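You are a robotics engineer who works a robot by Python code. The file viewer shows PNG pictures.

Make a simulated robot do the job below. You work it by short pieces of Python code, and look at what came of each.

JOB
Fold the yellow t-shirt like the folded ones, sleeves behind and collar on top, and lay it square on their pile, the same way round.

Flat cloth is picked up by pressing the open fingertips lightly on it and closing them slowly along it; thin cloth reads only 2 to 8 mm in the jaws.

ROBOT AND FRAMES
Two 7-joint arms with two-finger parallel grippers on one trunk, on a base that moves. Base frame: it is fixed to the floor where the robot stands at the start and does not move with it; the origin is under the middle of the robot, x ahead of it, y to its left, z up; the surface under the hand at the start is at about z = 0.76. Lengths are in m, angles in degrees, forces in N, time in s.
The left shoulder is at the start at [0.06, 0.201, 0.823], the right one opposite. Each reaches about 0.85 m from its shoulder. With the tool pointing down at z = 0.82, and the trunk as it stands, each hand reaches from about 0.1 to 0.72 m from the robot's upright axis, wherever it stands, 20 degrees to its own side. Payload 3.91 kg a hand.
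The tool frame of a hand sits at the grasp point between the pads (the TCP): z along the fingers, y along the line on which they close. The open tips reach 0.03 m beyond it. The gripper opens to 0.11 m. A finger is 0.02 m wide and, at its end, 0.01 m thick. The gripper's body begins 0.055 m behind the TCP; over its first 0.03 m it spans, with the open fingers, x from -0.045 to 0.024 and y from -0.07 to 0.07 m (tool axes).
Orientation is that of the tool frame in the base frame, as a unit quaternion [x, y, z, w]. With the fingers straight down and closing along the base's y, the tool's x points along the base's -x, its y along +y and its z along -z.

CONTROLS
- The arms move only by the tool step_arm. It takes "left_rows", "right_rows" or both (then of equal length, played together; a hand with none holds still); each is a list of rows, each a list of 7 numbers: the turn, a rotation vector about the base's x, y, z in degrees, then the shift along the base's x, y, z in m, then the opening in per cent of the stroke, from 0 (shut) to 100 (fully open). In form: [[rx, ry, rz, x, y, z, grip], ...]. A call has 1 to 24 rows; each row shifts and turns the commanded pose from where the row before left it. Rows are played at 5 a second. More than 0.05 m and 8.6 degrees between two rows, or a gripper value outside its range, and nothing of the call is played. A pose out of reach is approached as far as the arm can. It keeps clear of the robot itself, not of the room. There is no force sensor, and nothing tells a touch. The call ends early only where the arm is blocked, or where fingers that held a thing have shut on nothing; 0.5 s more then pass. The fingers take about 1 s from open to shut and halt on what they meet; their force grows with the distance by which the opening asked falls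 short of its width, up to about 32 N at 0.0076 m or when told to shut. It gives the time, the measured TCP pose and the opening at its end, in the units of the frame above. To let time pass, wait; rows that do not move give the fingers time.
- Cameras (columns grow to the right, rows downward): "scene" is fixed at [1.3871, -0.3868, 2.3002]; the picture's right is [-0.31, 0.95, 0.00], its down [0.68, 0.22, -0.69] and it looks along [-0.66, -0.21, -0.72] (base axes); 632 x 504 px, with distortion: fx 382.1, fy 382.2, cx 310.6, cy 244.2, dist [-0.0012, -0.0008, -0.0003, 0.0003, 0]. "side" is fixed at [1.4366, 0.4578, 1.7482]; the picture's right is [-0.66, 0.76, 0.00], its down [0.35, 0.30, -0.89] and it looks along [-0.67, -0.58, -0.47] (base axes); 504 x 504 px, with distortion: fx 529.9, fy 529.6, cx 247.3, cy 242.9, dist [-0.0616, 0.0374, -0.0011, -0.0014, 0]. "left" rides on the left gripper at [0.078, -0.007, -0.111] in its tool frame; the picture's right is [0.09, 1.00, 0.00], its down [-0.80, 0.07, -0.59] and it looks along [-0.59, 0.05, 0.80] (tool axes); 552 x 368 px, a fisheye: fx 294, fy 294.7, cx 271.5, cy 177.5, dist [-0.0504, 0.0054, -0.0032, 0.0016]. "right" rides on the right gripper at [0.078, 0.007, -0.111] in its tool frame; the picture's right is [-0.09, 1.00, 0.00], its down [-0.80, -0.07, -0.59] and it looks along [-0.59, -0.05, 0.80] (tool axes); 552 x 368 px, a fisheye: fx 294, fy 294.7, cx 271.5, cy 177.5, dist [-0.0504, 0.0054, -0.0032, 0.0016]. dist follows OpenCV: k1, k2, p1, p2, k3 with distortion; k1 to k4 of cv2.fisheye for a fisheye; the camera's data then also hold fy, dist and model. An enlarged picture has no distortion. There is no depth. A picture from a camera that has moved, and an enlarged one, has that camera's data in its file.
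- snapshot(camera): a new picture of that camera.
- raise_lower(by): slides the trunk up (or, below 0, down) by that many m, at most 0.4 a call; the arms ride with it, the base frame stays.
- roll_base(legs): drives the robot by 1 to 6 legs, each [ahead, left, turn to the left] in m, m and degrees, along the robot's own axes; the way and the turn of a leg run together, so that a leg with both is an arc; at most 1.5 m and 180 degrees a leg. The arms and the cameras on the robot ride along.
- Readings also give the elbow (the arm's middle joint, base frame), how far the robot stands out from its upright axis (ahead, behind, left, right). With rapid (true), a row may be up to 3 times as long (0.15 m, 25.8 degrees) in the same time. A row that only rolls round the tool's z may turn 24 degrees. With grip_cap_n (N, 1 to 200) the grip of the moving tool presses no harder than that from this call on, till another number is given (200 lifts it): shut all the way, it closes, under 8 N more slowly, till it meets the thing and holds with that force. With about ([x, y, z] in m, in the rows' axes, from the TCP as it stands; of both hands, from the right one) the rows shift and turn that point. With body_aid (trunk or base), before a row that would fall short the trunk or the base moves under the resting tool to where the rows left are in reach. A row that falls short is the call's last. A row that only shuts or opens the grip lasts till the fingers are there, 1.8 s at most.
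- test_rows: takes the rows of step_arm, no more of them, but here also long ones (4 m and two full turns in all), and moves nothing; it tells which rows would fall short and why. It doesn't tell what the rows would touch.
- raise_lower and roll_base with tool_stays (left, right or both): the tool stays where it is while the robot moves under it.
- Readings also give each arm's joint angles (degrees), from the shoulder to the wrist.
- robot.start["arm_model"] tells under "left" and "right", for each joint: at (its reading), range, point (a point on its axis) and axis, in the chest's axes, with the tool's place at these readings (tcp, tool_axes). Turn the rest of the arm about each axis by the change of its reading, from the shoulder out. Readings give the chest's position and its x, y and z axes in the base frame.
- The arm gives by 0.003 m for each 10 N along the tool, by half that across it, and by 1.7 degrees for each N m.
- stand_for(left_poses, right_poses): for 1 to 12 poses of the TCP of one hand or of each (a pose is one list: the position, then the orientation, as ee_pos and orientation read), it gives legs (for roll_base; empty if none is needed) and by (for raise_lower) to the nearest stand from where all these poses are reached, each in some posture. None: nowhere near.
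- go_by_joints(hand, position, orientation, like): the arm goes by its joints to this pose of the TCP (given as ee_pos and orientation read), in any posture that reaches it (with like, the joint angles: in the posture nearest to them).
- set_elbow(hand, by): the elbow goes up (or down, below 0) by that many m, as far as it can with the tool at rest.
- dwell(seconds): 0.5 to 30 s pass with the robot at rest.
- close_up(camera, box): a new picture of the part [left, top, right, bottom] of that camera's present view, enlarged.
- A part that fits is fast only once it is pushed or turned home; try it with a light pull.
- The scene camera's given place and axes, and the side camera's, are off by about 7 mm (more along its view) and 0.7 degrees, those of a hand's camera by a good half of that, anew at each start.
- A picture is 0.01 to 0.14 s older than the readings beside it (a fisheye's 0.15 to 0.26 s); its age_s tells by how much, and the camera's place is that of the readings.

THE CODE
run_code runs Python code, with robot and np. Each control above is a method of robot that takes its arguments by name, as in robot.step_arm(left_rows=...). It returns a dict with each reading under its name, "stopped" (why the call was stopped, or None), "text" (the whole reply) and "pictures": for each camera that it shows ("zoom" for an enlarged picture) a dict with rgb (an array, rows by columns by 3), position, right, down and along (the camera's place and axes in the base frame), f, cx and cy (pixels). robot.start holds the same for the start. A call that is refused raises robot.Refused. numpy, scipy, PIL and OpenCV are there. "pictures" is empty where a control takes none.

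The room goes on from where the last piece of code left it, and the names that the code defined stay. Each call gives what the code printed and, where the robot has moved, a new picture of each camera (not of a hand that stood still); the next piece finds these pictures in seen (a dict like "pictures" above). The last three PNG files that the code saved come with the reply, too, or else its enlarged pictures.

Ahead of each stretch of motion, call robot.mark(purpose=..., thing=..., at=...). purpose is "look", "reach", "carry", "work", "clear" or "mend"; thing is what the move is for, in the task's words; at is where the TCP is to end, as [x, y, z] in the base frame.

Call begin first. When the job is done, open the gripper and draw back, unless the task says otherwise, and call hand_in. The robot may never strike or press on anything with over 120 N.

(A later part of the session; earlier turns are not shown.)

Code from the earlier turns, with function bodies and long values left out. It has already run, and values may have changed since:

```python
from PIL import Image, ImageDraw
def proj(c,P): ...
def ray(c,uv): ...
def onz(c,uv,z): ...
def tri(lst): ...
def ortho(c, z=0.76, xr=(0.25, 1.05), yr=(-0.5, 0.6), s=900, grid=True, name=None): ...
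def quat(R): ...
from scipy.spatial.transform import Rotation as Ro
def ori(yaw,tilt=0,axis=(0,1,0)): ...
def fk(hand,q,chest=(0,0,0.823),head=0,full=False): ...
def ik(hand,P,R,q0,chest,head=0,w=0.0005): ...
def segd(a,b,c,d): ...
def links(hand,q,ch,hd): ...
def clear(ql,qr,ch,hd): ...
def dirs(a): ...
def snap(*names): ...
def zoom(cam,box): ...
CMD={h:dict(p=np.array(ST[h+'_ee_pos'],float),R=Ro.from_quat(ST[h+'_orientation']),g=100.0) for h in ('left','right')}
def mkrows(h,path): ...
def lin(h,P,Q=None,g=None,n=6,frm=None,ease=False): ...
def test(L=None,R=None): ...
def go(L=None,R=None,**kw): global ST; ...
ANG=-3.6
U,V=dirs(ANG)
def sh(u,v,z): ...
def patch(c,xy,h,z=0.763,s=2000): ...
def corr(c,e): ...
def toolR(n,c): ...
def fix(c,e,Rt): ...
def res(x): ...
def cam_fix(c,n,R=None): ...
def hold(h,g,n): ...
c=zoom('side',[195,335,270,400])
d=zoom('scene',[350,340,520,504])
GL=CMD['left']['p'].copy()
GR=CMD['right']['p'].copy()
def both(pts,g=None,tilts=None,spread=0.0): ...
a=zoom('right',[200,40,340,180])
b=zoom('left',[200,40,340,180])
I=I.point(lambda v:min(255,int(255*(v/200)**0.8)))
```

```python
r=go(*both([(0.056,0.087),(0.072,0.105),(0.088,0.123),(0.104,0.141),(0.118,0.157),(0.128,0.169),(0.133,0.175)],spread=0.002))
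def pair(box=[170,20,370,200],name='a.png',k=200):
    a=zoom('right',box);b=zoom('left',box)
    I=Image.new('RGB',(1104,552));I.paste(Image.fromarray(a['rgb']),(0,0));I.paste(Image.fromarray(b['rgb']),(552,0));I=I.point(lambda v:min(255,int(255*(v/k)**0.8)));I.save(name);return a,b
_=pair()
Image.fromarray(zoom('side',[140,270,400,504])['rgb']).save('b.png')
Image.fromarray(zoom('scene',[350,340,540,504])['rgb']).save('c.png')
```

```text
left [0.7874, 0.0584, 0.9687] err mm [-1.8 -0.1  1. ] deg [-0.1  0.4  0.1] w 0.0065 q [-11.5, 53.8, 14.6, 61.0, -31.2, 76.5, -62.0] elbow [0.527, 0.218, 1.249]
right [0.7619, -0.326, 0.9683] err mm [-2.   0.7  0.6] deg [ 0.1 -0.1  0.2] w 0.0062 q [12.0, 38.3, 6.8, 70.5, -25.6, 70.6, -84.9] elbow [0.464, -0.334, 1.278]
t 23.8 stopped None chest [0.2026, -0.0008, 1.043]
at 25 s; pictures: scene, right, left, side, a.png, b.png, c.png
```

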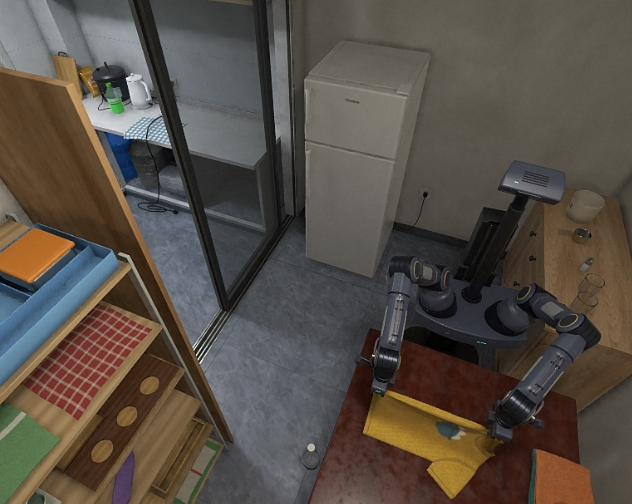

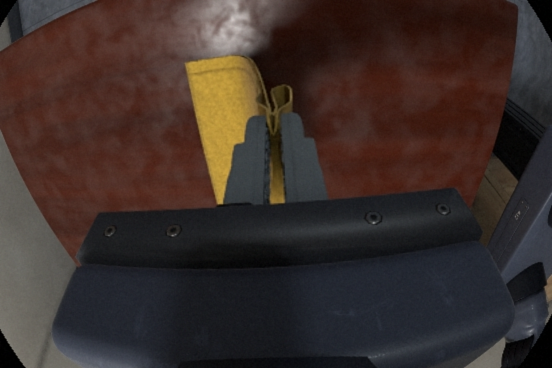

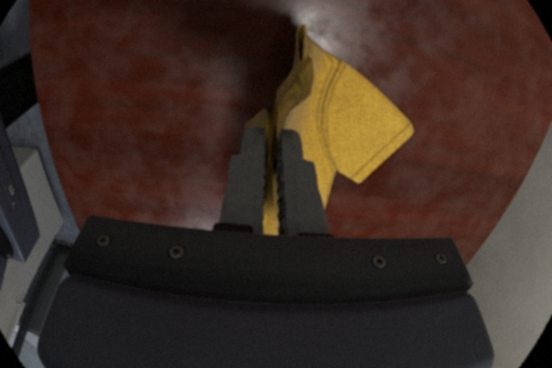

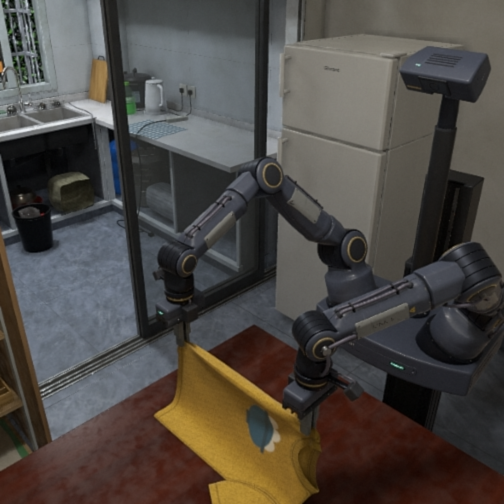

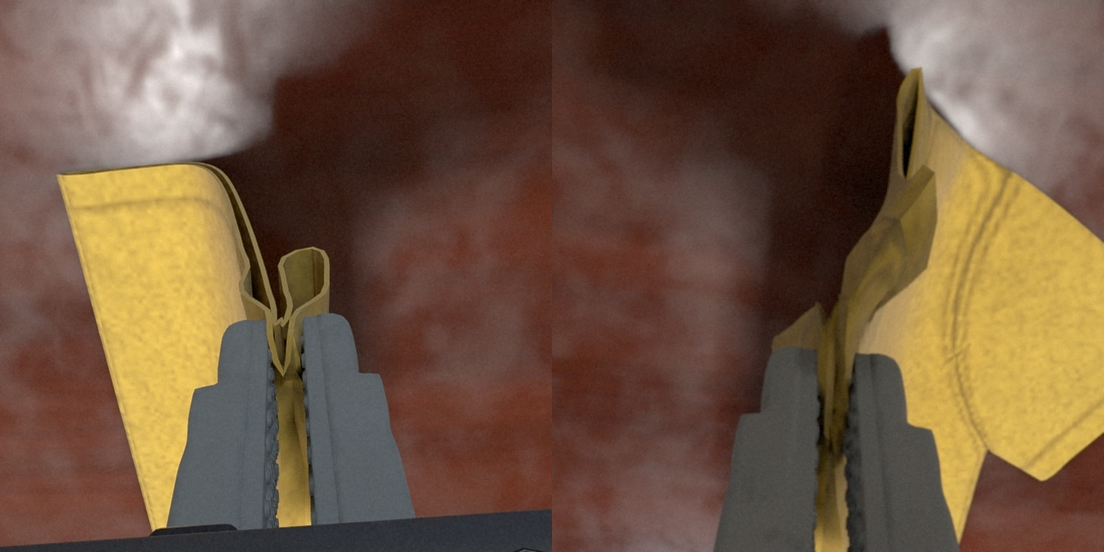

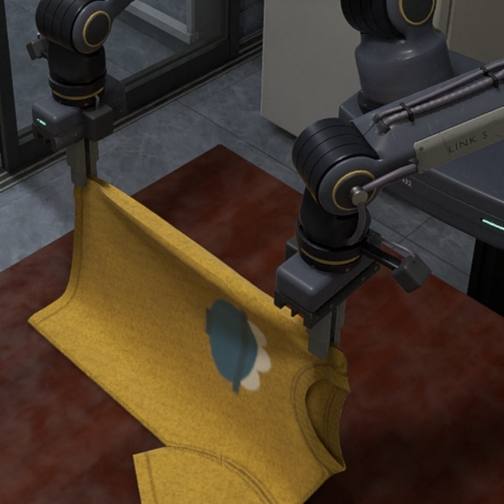

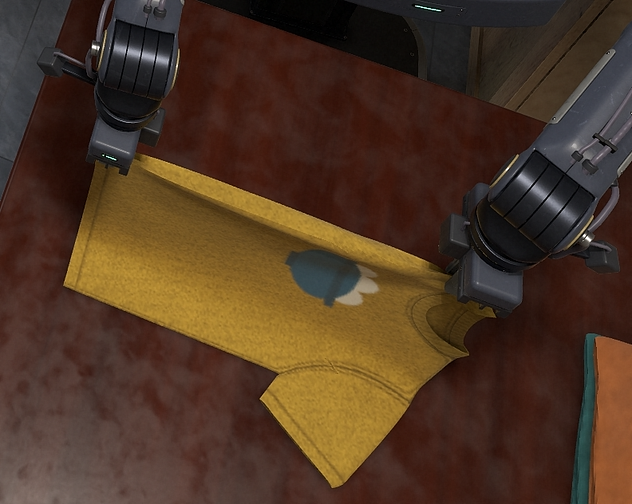

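```python
pts=[(0.127,0.168),(0.115,0.155),(0.100,0.140),(0.084,0.125),(0.068,0.110),(0.052,0.095),(0.036,0.080),(0.021,0.066),(0.007,0.053),(-0.006,0.041),(-0.017,0.031),(-0.027,0.022),(-0.035,0.016),(-0.040,0.014)]
tl=list(-35*np.linspace(0.03,1,len(pts)))
L,R=both(pts,tilts=tl,spread=0.002)
t=robot.test_rows(left_rows=mkrows('left',L),right_rows=mkrows('right',R));print(t['text'])
if t['text'].startswith('every row'):
    robot.mark(purpose='work',thing='yellow t-shirt',at=L[-1][0].round(3).tolist())
    r=go(L,R)
    _=pair()
    Image.fromarray(zoom('side',[140,290,400,504])['rgb']).save('b.png')
    d=zoom('scene',[350,340,520,504]);ortho(cam_fix(d,'scene'),z=0.765,xr=(0.44,1.04),yr=(-0.42,0.18),s=1200,name='c.png')
```

```text
every row is in reach
left [0.5977, 0.0709, 0.8024] err mm [-1.6  0.5  1.1] deg [-0.1  0.1  0.1] w 0.0065 q [-18.6, 53.7, 3.8, 132.9, -138.0, 45.4, 60.2] elbow [0.518, 0.188, 1.261]
right [0.5725, -0.3144, 0.802] err mm [-1.6  0.4  0.7] deg [-0.   0.1 -0.1] w 0.0062 q [-9.2, 47.3, -47.4, 138.4, -33.8, -45.2, -72.5] elbow [0.504, -0.2431, 1.272]
t 28.7 stopped None chest [0.2018, -0.0006, 1.0429]
at 29 s; pictures: scene, right, left, side, a.png, b.png, c.png
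```

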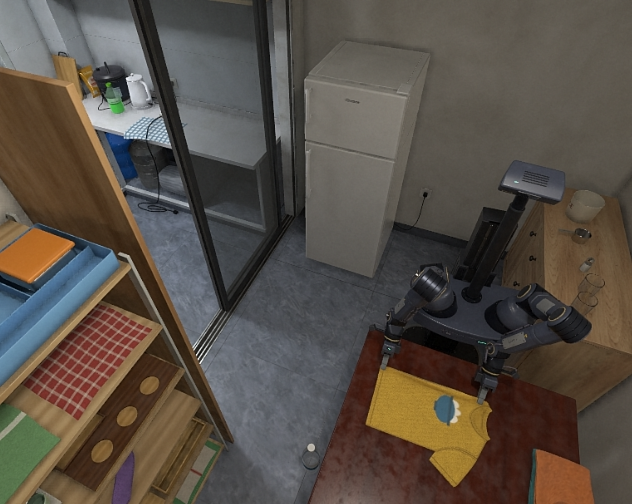

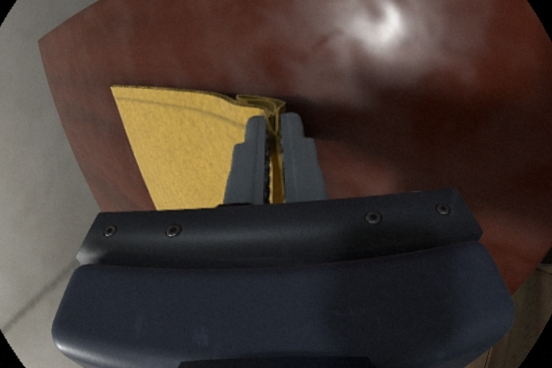

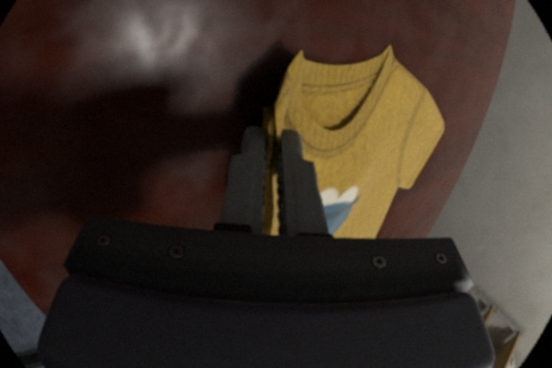

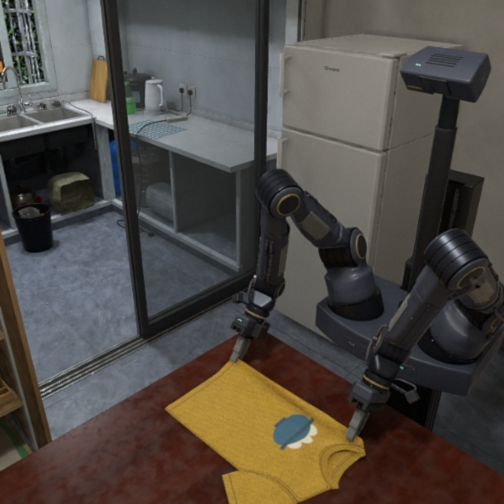

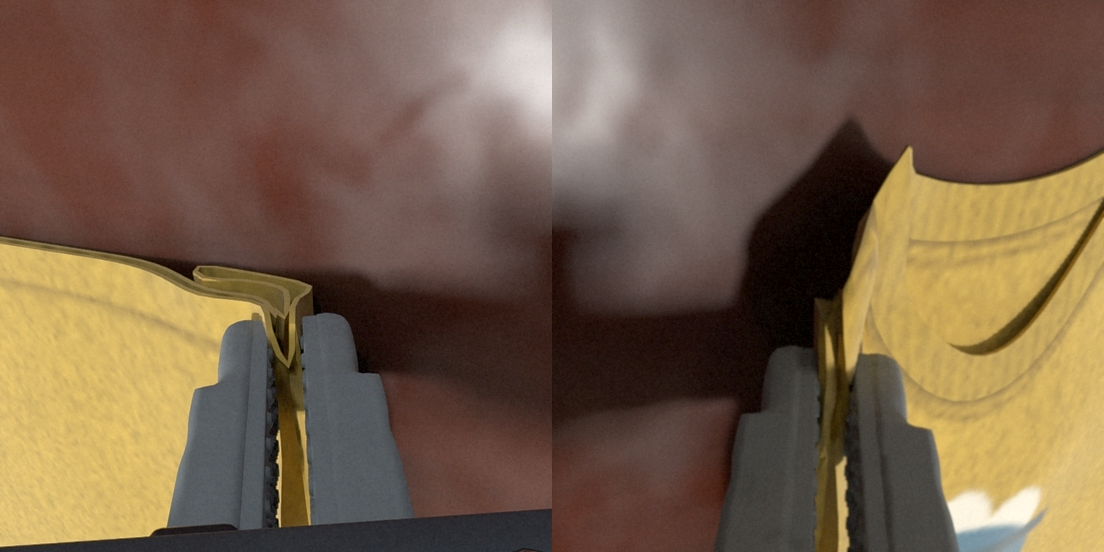

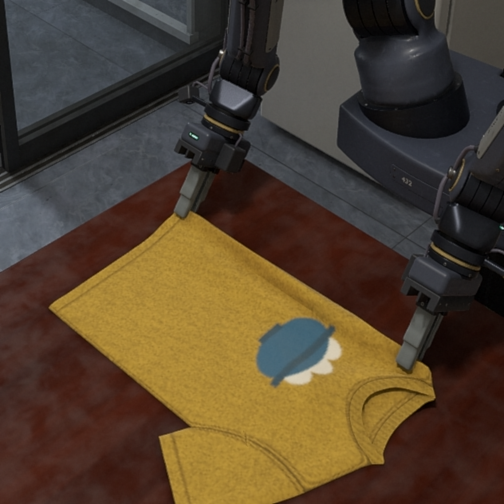

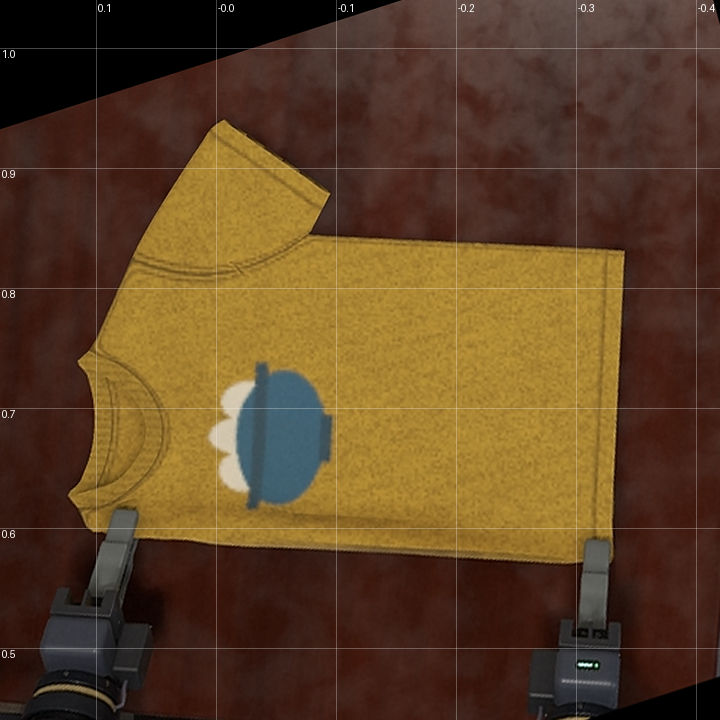

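```python
def spline(h,way,n):
    # way: list of (t,pos,rot,grip), t from 0..1; starts from the commanded pose
    from scipy.interpolate import PchipInterpolator as PI
    T=[0]+[w[0] for w in way];R_=CMD[h]['R']
    P=PI(T,np.array([CMD[h]['p']]+[w[1] for w in way]));G=PI(T,[CMD[h]['g']]+[w[3] for w in way])
    RV=PI(T,np.array([np.zeros(3)]+[(w[2]*R_.inv()).as_rotvec() for w in way]))
    return [(P(t),Ro.from_rotvec(RV(t))*R_,float(np.clip(G(t),0,100))) for t in np.arange(1,n+1)/n]
robot.mark(purpose='clear',thing='yellow t-shirt',at=(CMD['left']['p']-0.04*CMD['left']['R'].apply([0,0,1])).round(3).tolist())
P={}
for h in('left','right'):
    p,Q=CMD[h]['p'],CMD[h]['R'];z=Q.apply([0,0,1])
    P[h]=[(p,Q,20),(p-0.006*z,Q,22),(p-0.018*z,Q,24),(p-0.034*z,Q,26),(p-0.05*z,Q,28)]
r=go(P['left'],P['right'])
ANG=-3.1;U,V=dirs(ANG)
tg={'left':(np.array([0.777,0.066,0.88]),ori(ANG-90)),'right':(np.array([0.755,-0.317,0.88]),ori(ANG+90))}
for h in tg:
    p,Q=CMD[h]['p'],CMD[h]['R'];pe,Qe=tg[h];rv=(Qe*Q.inv()).as_rotvec()
    P[h]=spline(h,[(0.25,p+(pe-p)*0.12+[0,0,0.028],Ro.from_rotvec(rv*0.25)*Q,35),(0.65,p+(pe-p)*0.65+[0,0,0.028],Ro.from_rotvec(rv*0.72)*Q,50),(1,pe,Qe,55)],10)
t=robot.test_rows(left_rows=mkrows('left',P['left']),right_rows=mkrows('right',P['right']));print(t['text'])
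if t['text'].startswith('every row'):
    robot.mark(purpose='reach',thing='yellow t-shirt',at=[0.777,0.066,0.79])
    r=go(P['left'],P['right'])
S4=snap('left','right')
HL=zoom('left',[130,0,420,230]);HR=zoom('right',[130,0,420,230])
I=Image.new('RGB',(1200,800));I.paste(ortho(cam_fix(HL,'left'),z=0.766,xr=(0.55,0.95),yr=(-0.1,0.2),s=2000),(0,0));I.paste(ortho(cam_fix(HR,'right'),z=0.765,xr=(0.55,0.95),yr=(-0.45,-0.15),s=2000),(600,0));I.save('a.png')
Image.fromarray(zoom('side',[140,290,400,504])['rgb']).save('b.png')
d=zoom('scene',[350,340,520,504]);ortho(cam_fix(d,'scene'),z=0.765,xr=(0.44,1.04),yr=(-0.42,0.18),s=1200,name='c.png')
```

```text
left [0.5688, 0.0727, 0.8429] err mm [-1.9  0.4  0.7] deg [ 0.1 -0.1  0.1] w 0.0316 q [-23.0, 45.0, 5.7, 139.3, -130.0, 44.6, 57.7] elbow [0.48, 0.195, 1.3]
right [0.5438, -0.3126, 0.8425] err mm [-1.7  0.4  0.3] deg [ 0.2 -0.  -0.1] w 0.0292 q [-13.4, 35.2, -53.0, 144.8, -38.9, -39.9, -74.5] elbow [0.449, -0.254, 1.318]
t 31.1 stopped None chest [0.2014, -0.0006, 1.0429]
every row is in reach
left [0.7748, 0.0661, 0.8809] err mm [-2.2  0.1  0.9] deg [-0. -0.  0.] w 0.0616 q [-6.4, 57.9, 16.4, 70.5, -37.4, 64.2, -57.0] elbow [0.545, 0.232, 1.223]
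right [0.7534, -0.3168, 0.8803] err mm [-1.6  0.2  0.3] deg [ 0.3 -0.   0. ] w 0.061 q [12.9, 43.9, 3.6, 77.7, -26.3, 57.4, -83.2] elbow [0.488, -0.335, 1.254]
t 33.9 stopped None chest [0.2025, -0.0008, 1.0431]
at 34 s; pictures: scene, right, left, side, a.png, b.png, c.png
```

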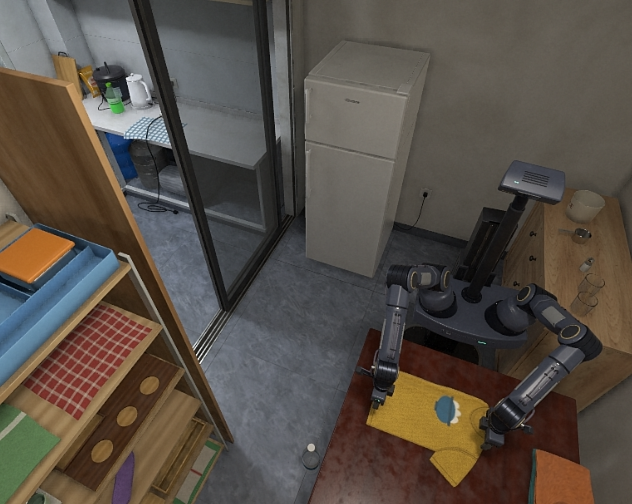

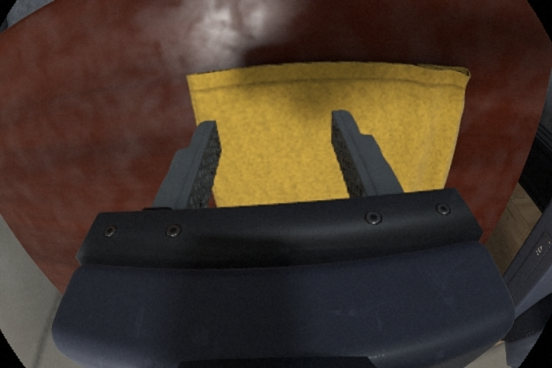

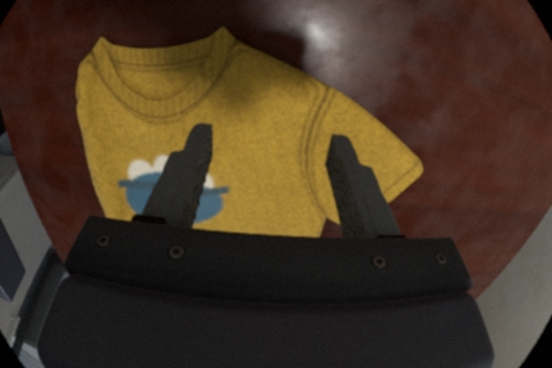

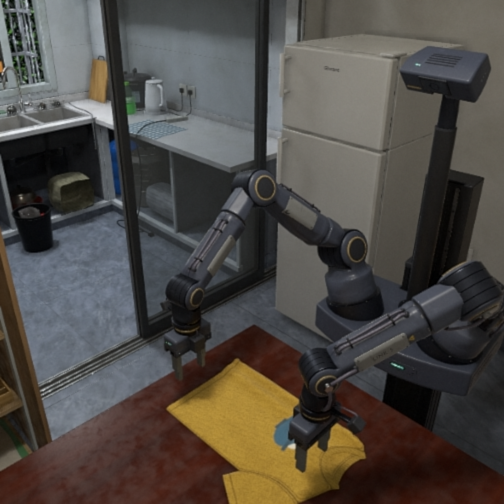

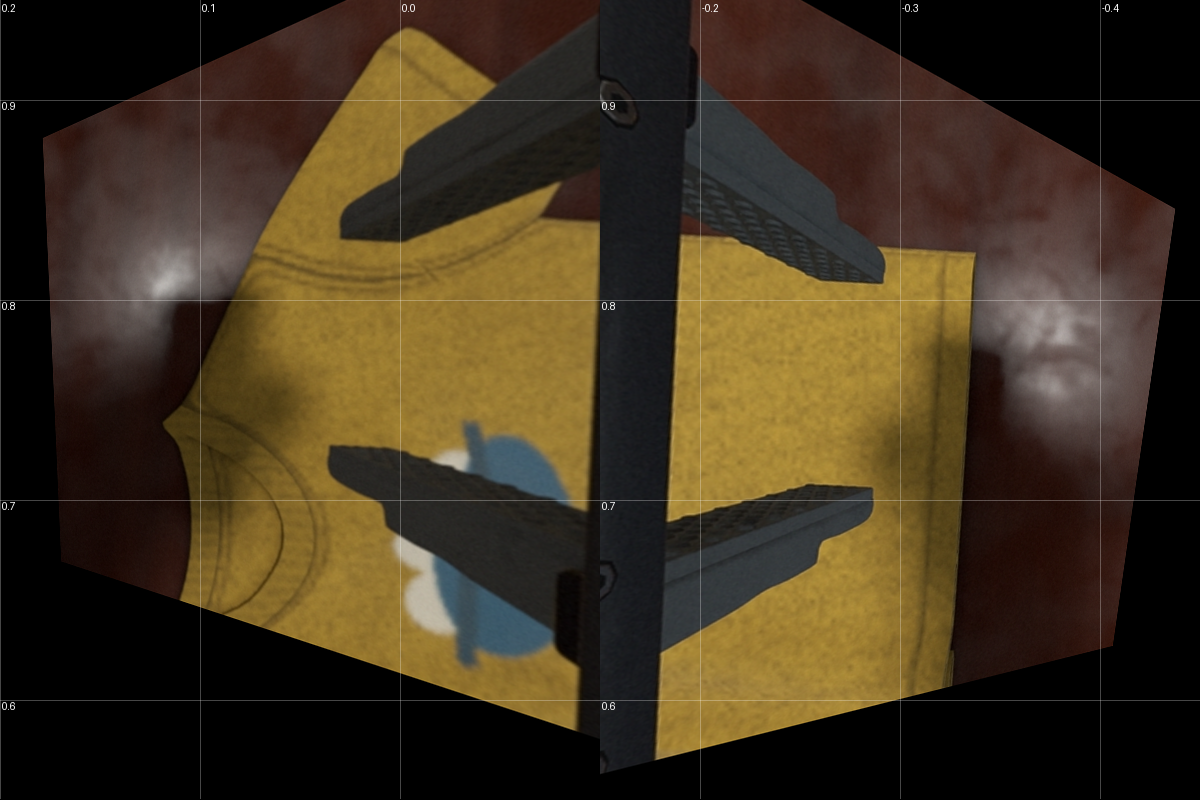

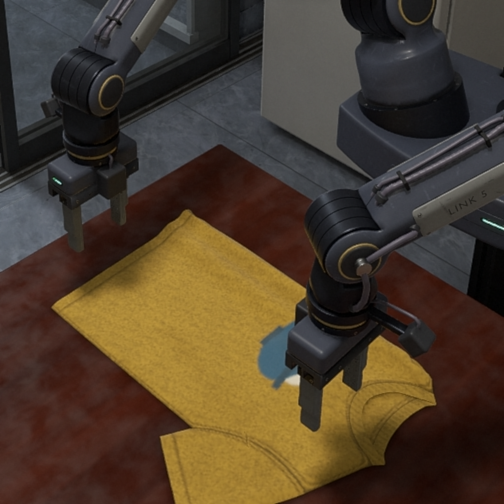

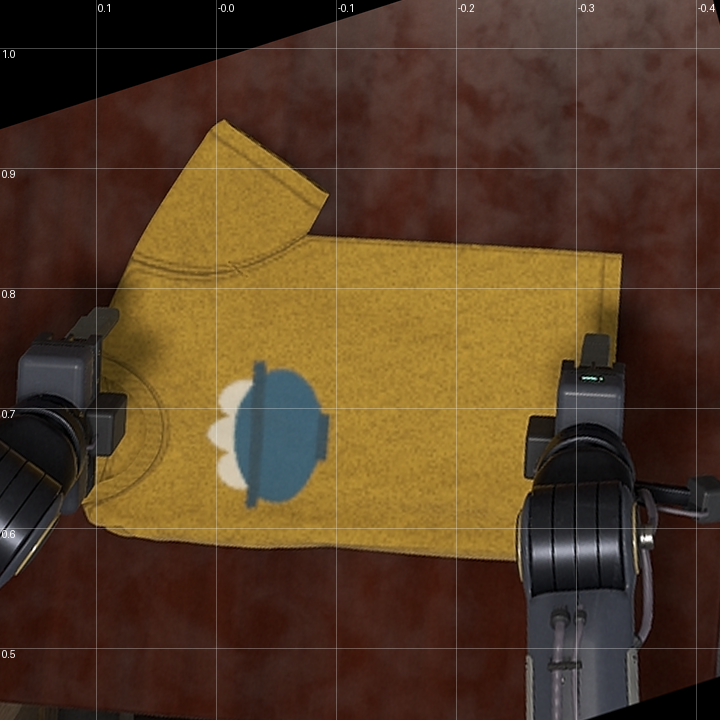

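```python
ANG=-3.4;U,V=dirs(ANG)
pL=np.array([0.772+0.002,0.067,0.7905]);pR=np.array([0.749+0.0015,-0.315,0.7905])
robot.mark(purpose='reach',thing='yellow t-shirt',at=pL.round(3).tolist())
r=go(lin('left',pL,ori(ANG-90),n=5,ease=True),lin('right',pR,ori(ANG+90),n=5,ease=True))
eL=r['left_ee_pos'][2]-pL[2];eR=r['right_ee_pos'][2]-pR[2]
if 0.001<eL<0.005 and 0.001<eR<0.005:
    P={}
    for h in('left','right'):
        p,Q=CMD[h]['p'],CMD[h]['R']
        P[h]=[(p-U*(55-max(g,6))*0.0011/2,Q,float(g)) for g in np.linspace(55,0,14)[1:]]
        P[h].append(P[h][-1])
    r=go(P['left'],P['right'])
_=pair([210,70,340,180],k=160)
Image.fromarray(zoom('side',[140,290,400,504])['rgb']).save('b.png')
d=zoom('scene',[350,340,520,504]);ortho(cam_fix(d,'scene'),z=0.765,xr=(0.44,1.04),yr=(-0.42,0.18),s=1200,name='c.png')
```

```text
left [0.7721, 0.0676, 0.7924] err mm [-1.9  0.6  1.9] deg [0.  0.  0.1] w 0.0605 q [-4.6, 66.3, 13.2, 71.2, -40.3, 54.5, -55.5] elbow [0.569, 0.224, 1.179]
right [0.7492, -0.315, 0.7926] err mm [-1.3  0.   2.1] deg [ 0.2 -0.  -0. ] w 0.0572 q [14.9, 52.8, 1.5, 78.9, -28.6, 46.9, -81.2] elbow [0.519, -0.337, 1.212]
t 35.8 stopped None chest [0.2022, -0.0006, 1.0432]
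left [0.7457, 0.0688, 0.7926] err mm [-1.4  0.2  2.1] deg [ 0.2 -0.   0.1] w 0.0051 q [-5.1, 63.2, 12.2, 78.7, -41.2, 50.8, -52.2] elbow [0.561, 0.228, 1.196]
right [0.7238, -0.3136, 0.7929] err mm [ 0.2 -0.2  2.4] deg [ 0.2 -0.2 -0. ] w 0.0054 q [15.0, 49.6, 0.6, 85.7, -29.5, 43.1, -79.8] elbow [0.508, -0.34, 1.226]
t 43.8 stopped None chest [0.2023, -0.0005, 1.0431]
at 44 s; pictures: scene, right, left, side, a.png, b.png, c.png
```

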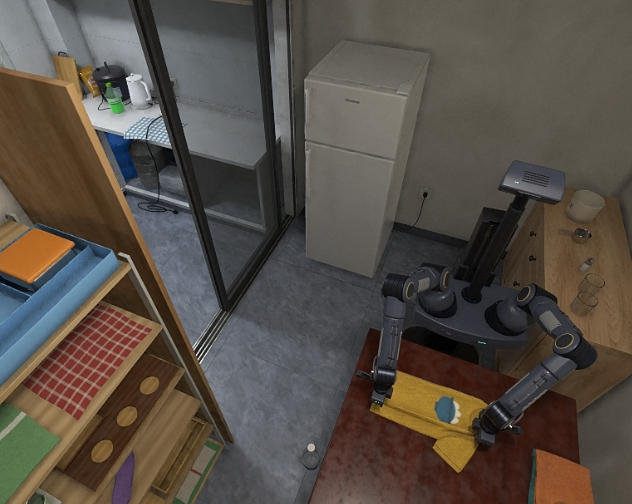

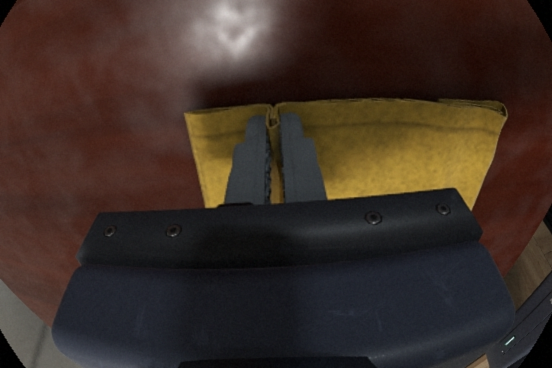

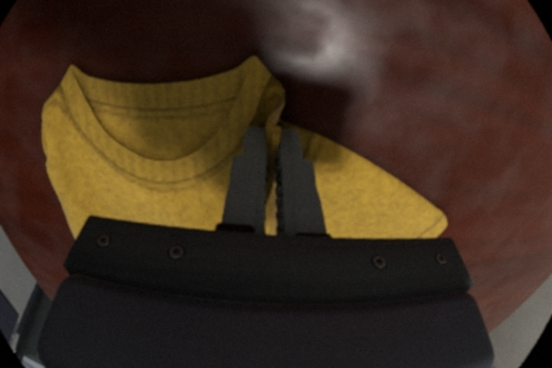

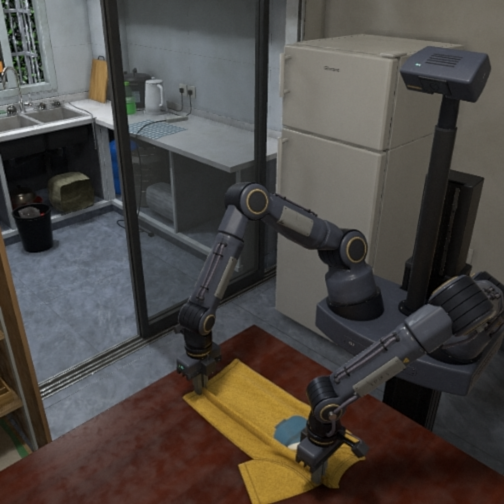

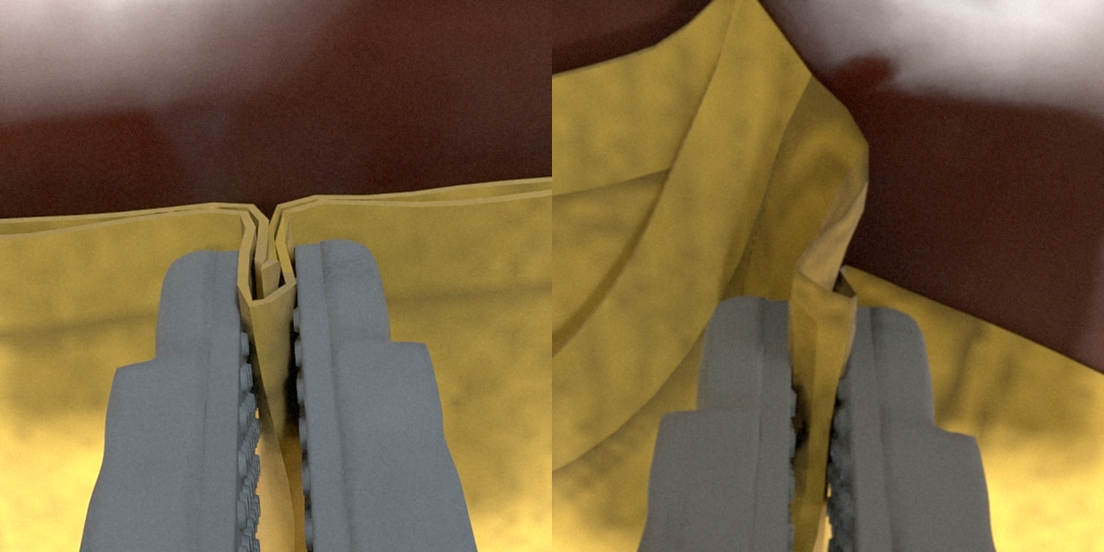

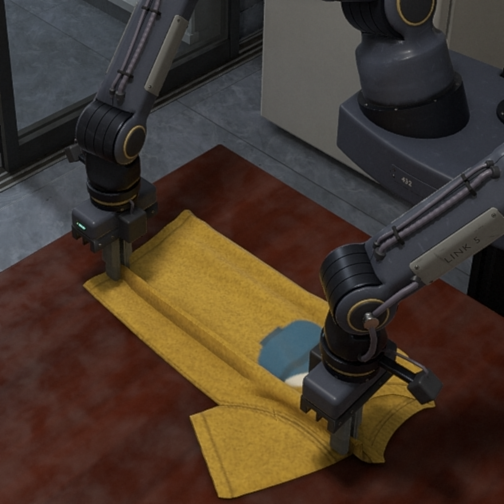

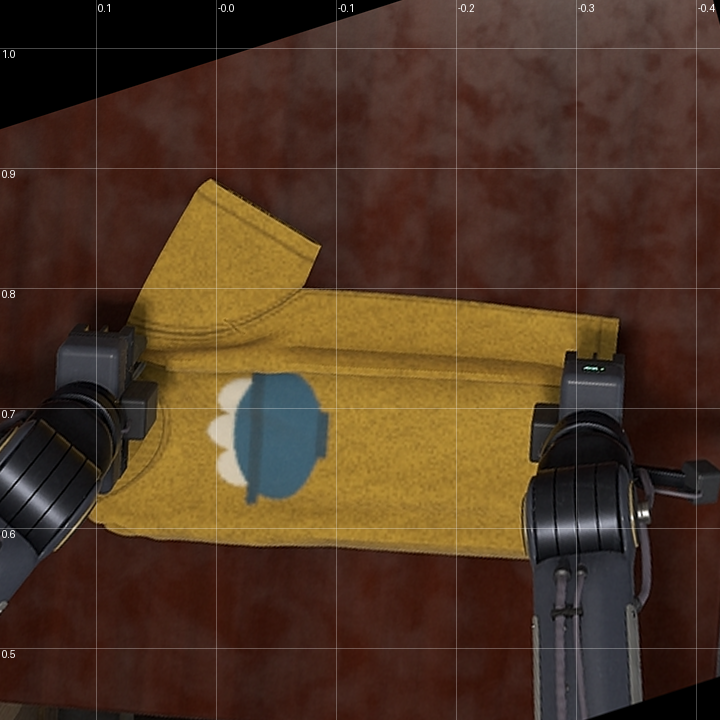

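```python
GL=CMD['left']['p'].copy();GR=CMD['right']['p'].copy();GL[2]=GR[2]=0.7922
pts=[(-0.003,0.010),(-0.011,0.028),(-0.023,0.048),(-0.039,0.069),(-0.057,0.089),(-0.077,0.108),(-0.098,0.126),(-0.119,0.141),(-0.136,0.152),(-0.146,0.158)]
L,R=both(pts,spread=0.002)
robot.mark(purpose='work',thing='yellow t-shirt',at=L[-1][0].round(3).tolist())
r=go(L,R)
_=pair([170,10,370,190])
Image.fromarray(zoom('side',[170,280,400,504])['rgb']).save('b.png')
Image.fromarray(zoom('scene',[360,345,520,470])['rgb']).save('c.png')
```

```text
left [0.5998, 0.0791, 0.9516] err mm [-1.7 -0.2  1.4] deg [ 0.2 -0.   0.1] w 0.0051 q [-9.6, 29.8, 18.7, 109.3, -33.0, 56.7, -44.5] elbow [0.426, 0.275, 1.329]
right [0.5763, -0.3066, 0.9509] err mm [-1.4  0.1  0.7] deg [ 0.2  0.1 -0. ] w 0.0054 q [13.5, 12.3, 3.2, 114.7, -26.0, 52.2, -81.1] elbow [0.329, -0.331, 1.348]
t 46.3 stopped None chest [0.2014, -0.0006, 1.0431]
at 47 s; pictures: scene, right, left, side, a.png, b.png, c.png
```

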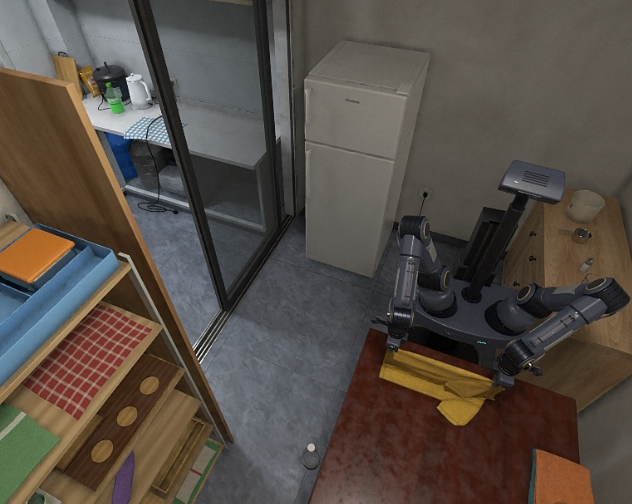

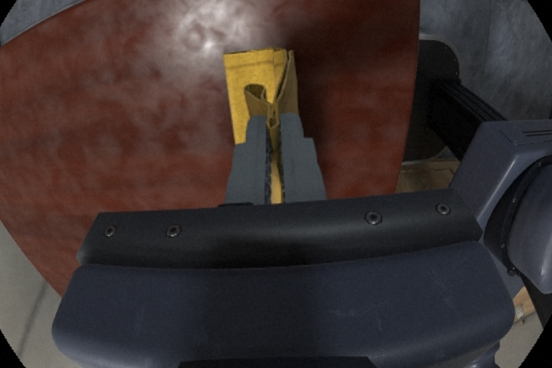

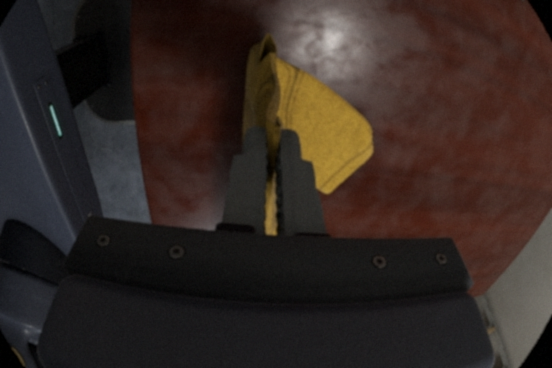

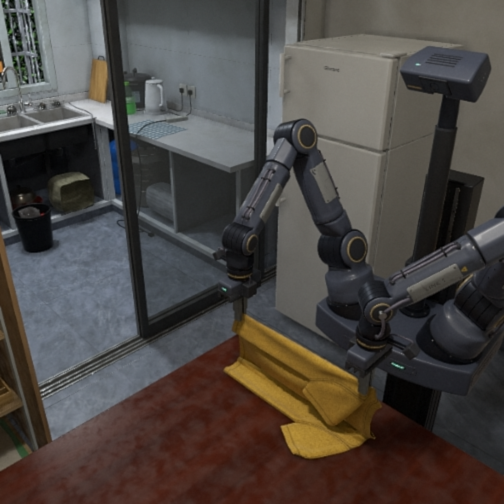

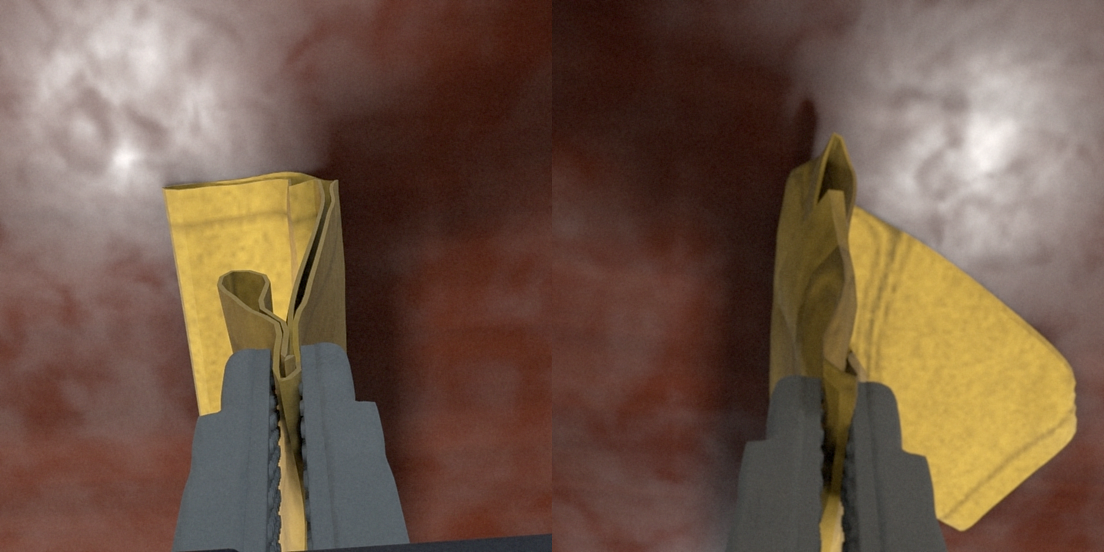

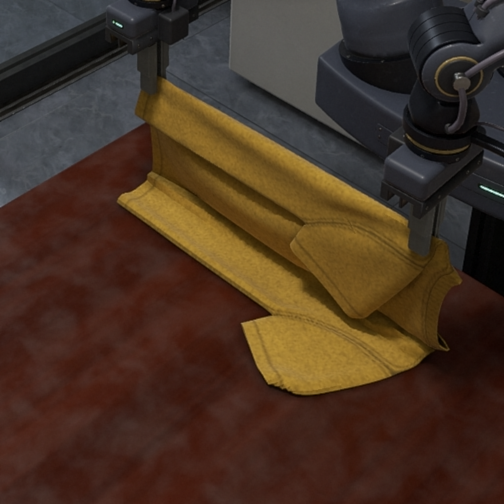

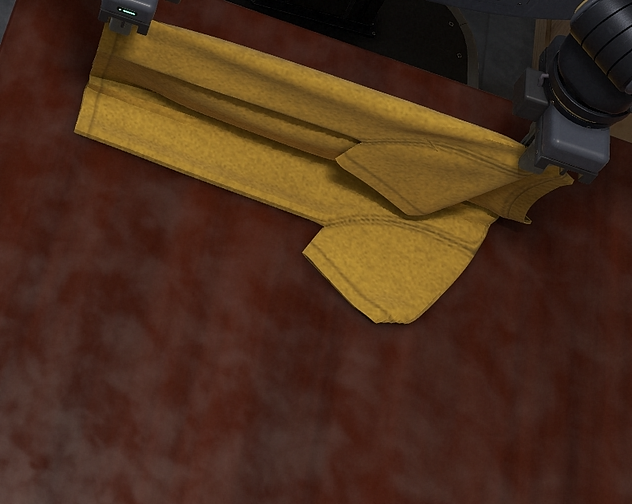

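```python
a=cam_fix(zoom('side',[170,280,400,504]),'side');b=cam_fix(zoom('scene',[360,345,520,470]),'scene')
for n,p,q in [('tip',(357,318),(414,216)),('low corner',(291,244),(336,158)),('flap1 corner',(118,204),(75,132)),('sleeve1 corner',(242,322),(303,252)),('sleeve1 end',(300,394),(405,323)),('collar tip',(449,349),(529,222))]:
    P_,e=tri([(a,p),(b,q)]);print(n,P_.round(3),np.round(e,4))
```

```text
tip [0.614 0.018 0.783] [0.0056 0.0056]
low corner [ 0.608 -0.074  0.833] [0.001 0.001]
flap1 corner [ 0.625 -0.325  0.757] [0.0001 0.0001]
sleeve1 corner [ 0.681 -0.084  0.763] [0.0007 0.0007]
sleeve1 end [0.716 0.019 0.758] [0.0022 0.0022]
collar tip [0.596 0.122 0.799] [0.0026 0.0026]
at 48 s; pictures: 089_zoom.png, 090_zoom.png
```

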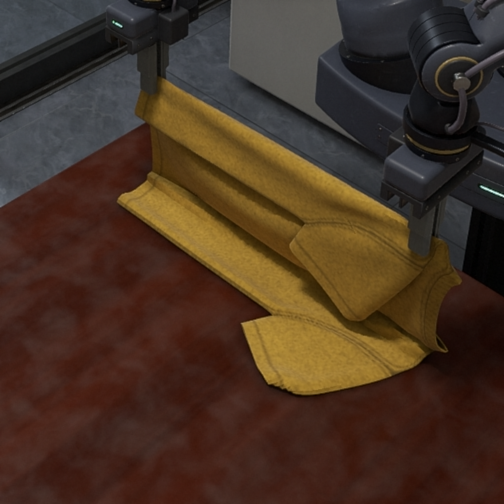

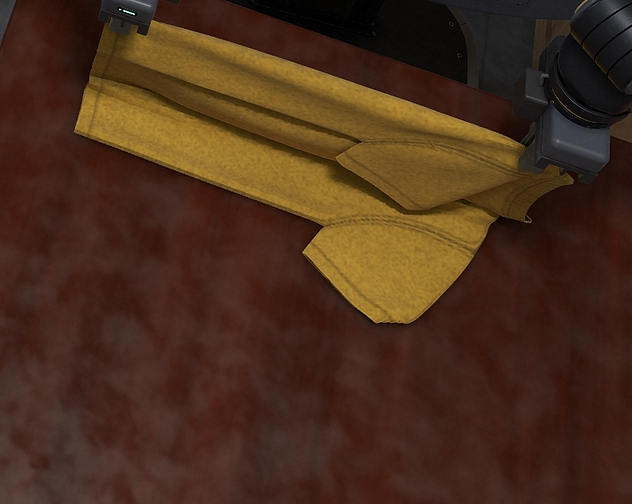

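```python
pts=[(-0.142,0.153),(-0.131,0.143),(-0.117,0.132),(-0.102,0.119),(-0.087,0.105),(-0.072,0.090),(-0.058,0.076),(-0.044,0.062),(-0.031,0.049),(-0.020,0.037),(-0.010,0.027),(-0.002,0.019),(0.003,0.015)]
tl=list(30*np.linspace(0.03,1,len(pts)))
L,R=both(pts,tilts=tl,spread=0.002)
t=robot.test_rows(left_rows=mkrows('left',L),right_rows=mkrows('right',R));print(t['text'])
if t['text'].startswith('every row'):
    robot.mark(purpose='work',thing='yellow t-shirt',at=L[-1][0].round(3).tolist())
    r=go(L,R)
    _=pair([130,20,430,230])
    Image.fromarray(zoom('side',[170,280,400,504])['rgb']).save('b.png')
    d=zoom('scene',[350,340,520,504]);ortho(cam_fix(d,'scene'),z=0.77,xr=(0.44,1.04),yr=(-0.42,0.18),s=1200,name='c.png')
```

```text
every row is in reach
left [0.7636, 0.0694, 0.8046] err mm [-1.6 -0.1  1.4] deg [-0.2  0.   0. ] w 0.0049 q [-5.5, 83.6, 15.9, 34.4, -28.0, 98.2, -70.7] elbow [0.594, 0.183, 1.09]
right [0.7391, -0.3168, 0.8035] err mm [-2.3 -0.3  0.3] deg [ 0.3 -0.1 -0.2] w 0.0051 q [13.5, 68.5, 1.2, 47.9, -22.8, 90.7, -88.7] elbow [0.565, -0.314, 1.135]
t 51.1 stopped None chest [0.203, -0.0008, 1.0435]
at 51 s; pictures: scene, right, left, side, a.png, b.png, c.png
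```

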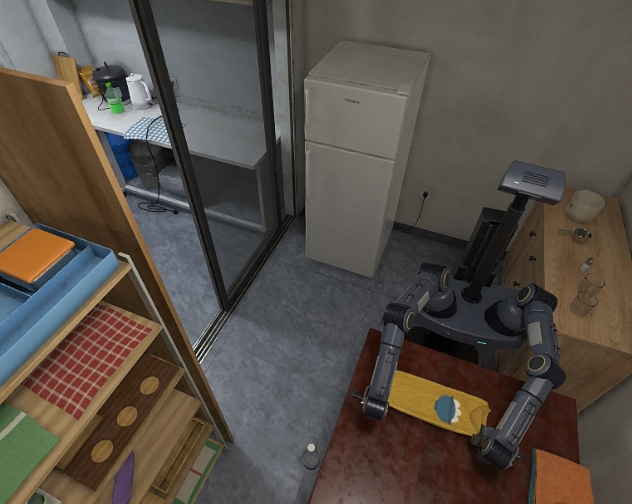

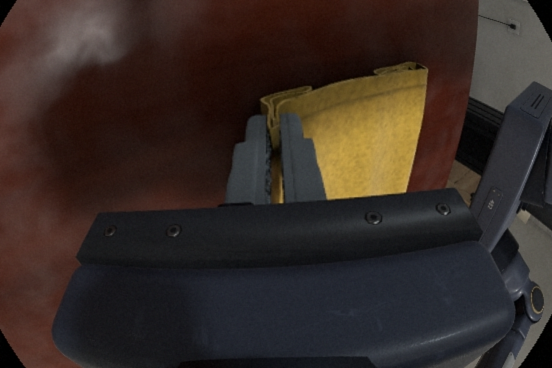

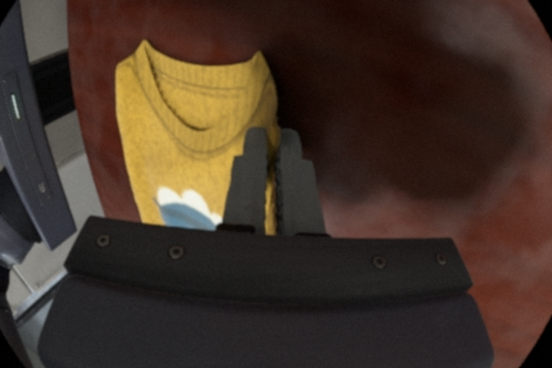

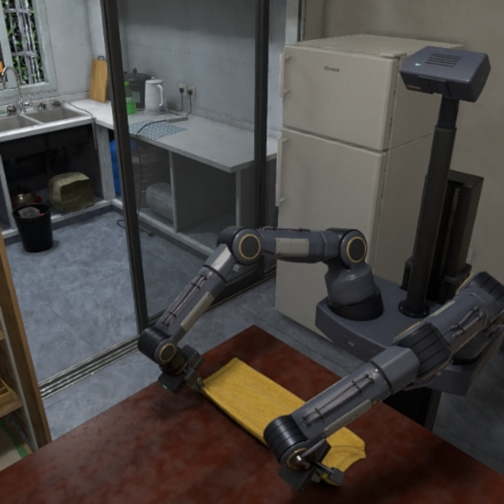

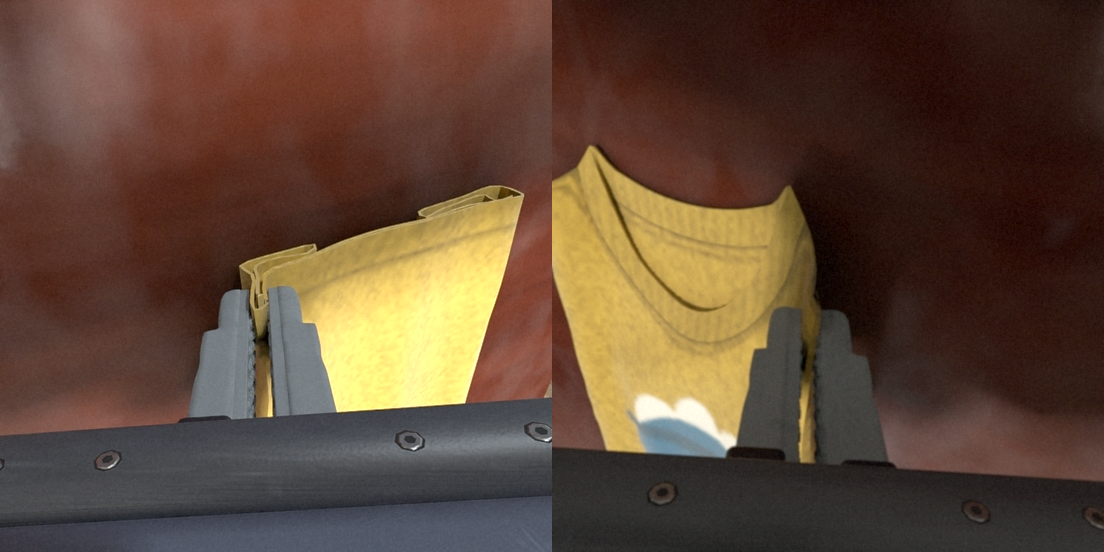

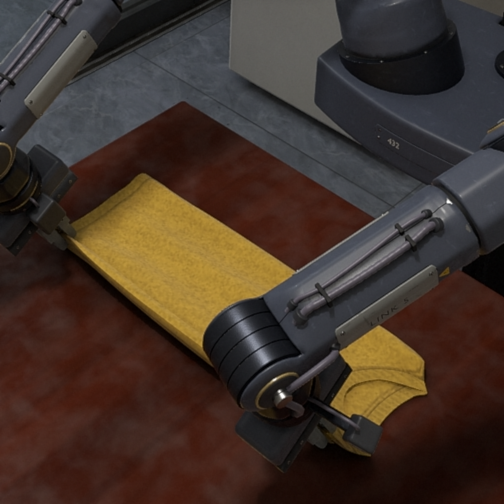

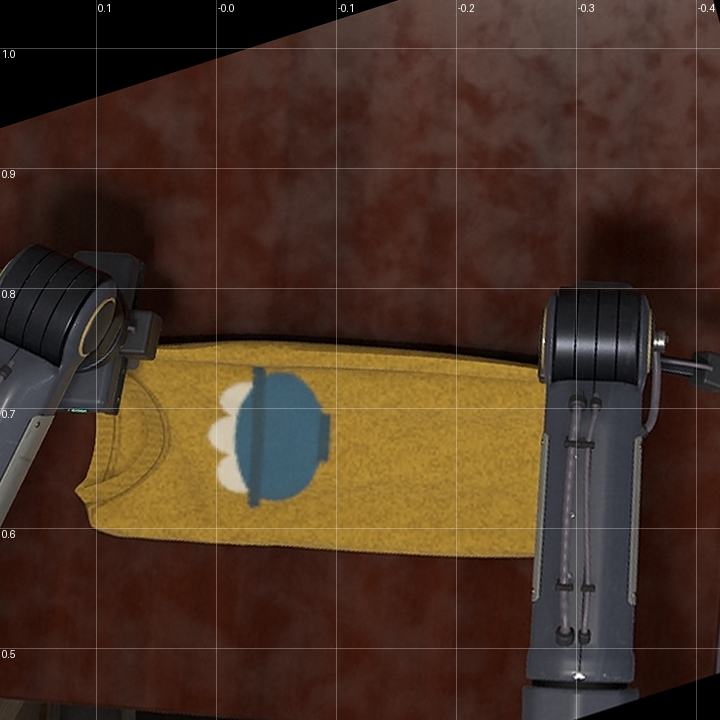

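```python
P={}
for h,yw in(('left',-90),('right',90)):
    p,Q=CMD[h]['p'],CMD[h]['R'];z=Q.apply([0,0,1]);T=lambda a:Ro.from_rotvec(np.radians(a)*V)*ori(ANG+yw)
    up=np.array([0,0,1.0])
    P[h]=[(p,Q,20),(p-0.006*z,Q,22),(p-0.018*z,Q,24),(p-0.032*z,T(28),26),(p-0.040*z+0.012*up,T(23),32),(p-0.036*z+0.038*up-0.004*U,T(16),40),(p-0.03*z+0.062*up-0.016*U,T(8),50),(p-0.03*z+0.074*up-0.03*U,T(2),58)]
t=robot.test_rows(left_rows=mkrows('left',P['left']),right_rows=mkrows('right',P['right']));print(t['text'])
if t['text'].startswith('every row'):
    robot.mark(purpose='clear',thing='yellow t-shirt',at=P['left'][-1][0].round(3).tolist())
    r=go(P['left'],P['right'])
HL=zoom('left',[130,0,420,230]);HR=zoom('right',[130,0,420,230])
I=Image.new('RGB',(1104,552));I.paste(Image.fromarray(HR['rgb']),(0,0));I.paste(Image.fromarray(HL['rgb']),(552,0));I.save('a.png')
Zs=zoom('side',[170,250,504,504]);Image.fromarray(Zs['rgb']).point(lambda v:min(255,int(255*(v/255)**0.7))).save('b.png')
d=zoom('scene',[350,320,520,484]);ortho(cam_fix(d,'scene'),z=0.77,xr=(0.3,0.9),yr=(-0.42,0.28),s=1200,name='c.png')
```

```text
every row is in reach
left [0.7472, 0.0705, 0.9042] err mm [-3.   0.1  1. ] deg [ 0.  0. -0.] w 0.064 q [-7.5, 52.7, 15.2, 75.9, -34.0, 65.4, -57.2] elbow [0.527, 0.238, 1.248]
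right [0.7247, -0.3159, 0.9045] err mm [-1.8 -0.3  1.3] deg [ 0.3  0.1 -0. ] w 0.0637 q [12.2, 38.6, 3.2, 82.6, -25.3, 59.9, -83.1] elbow [0.465, -0.335, 1.276]
t 54.3 stopped None chest [0.2023, -0.0007, 1.0434]
at 54 s; pictures: scene, right, left, side, a.png, b.png, c.png
```

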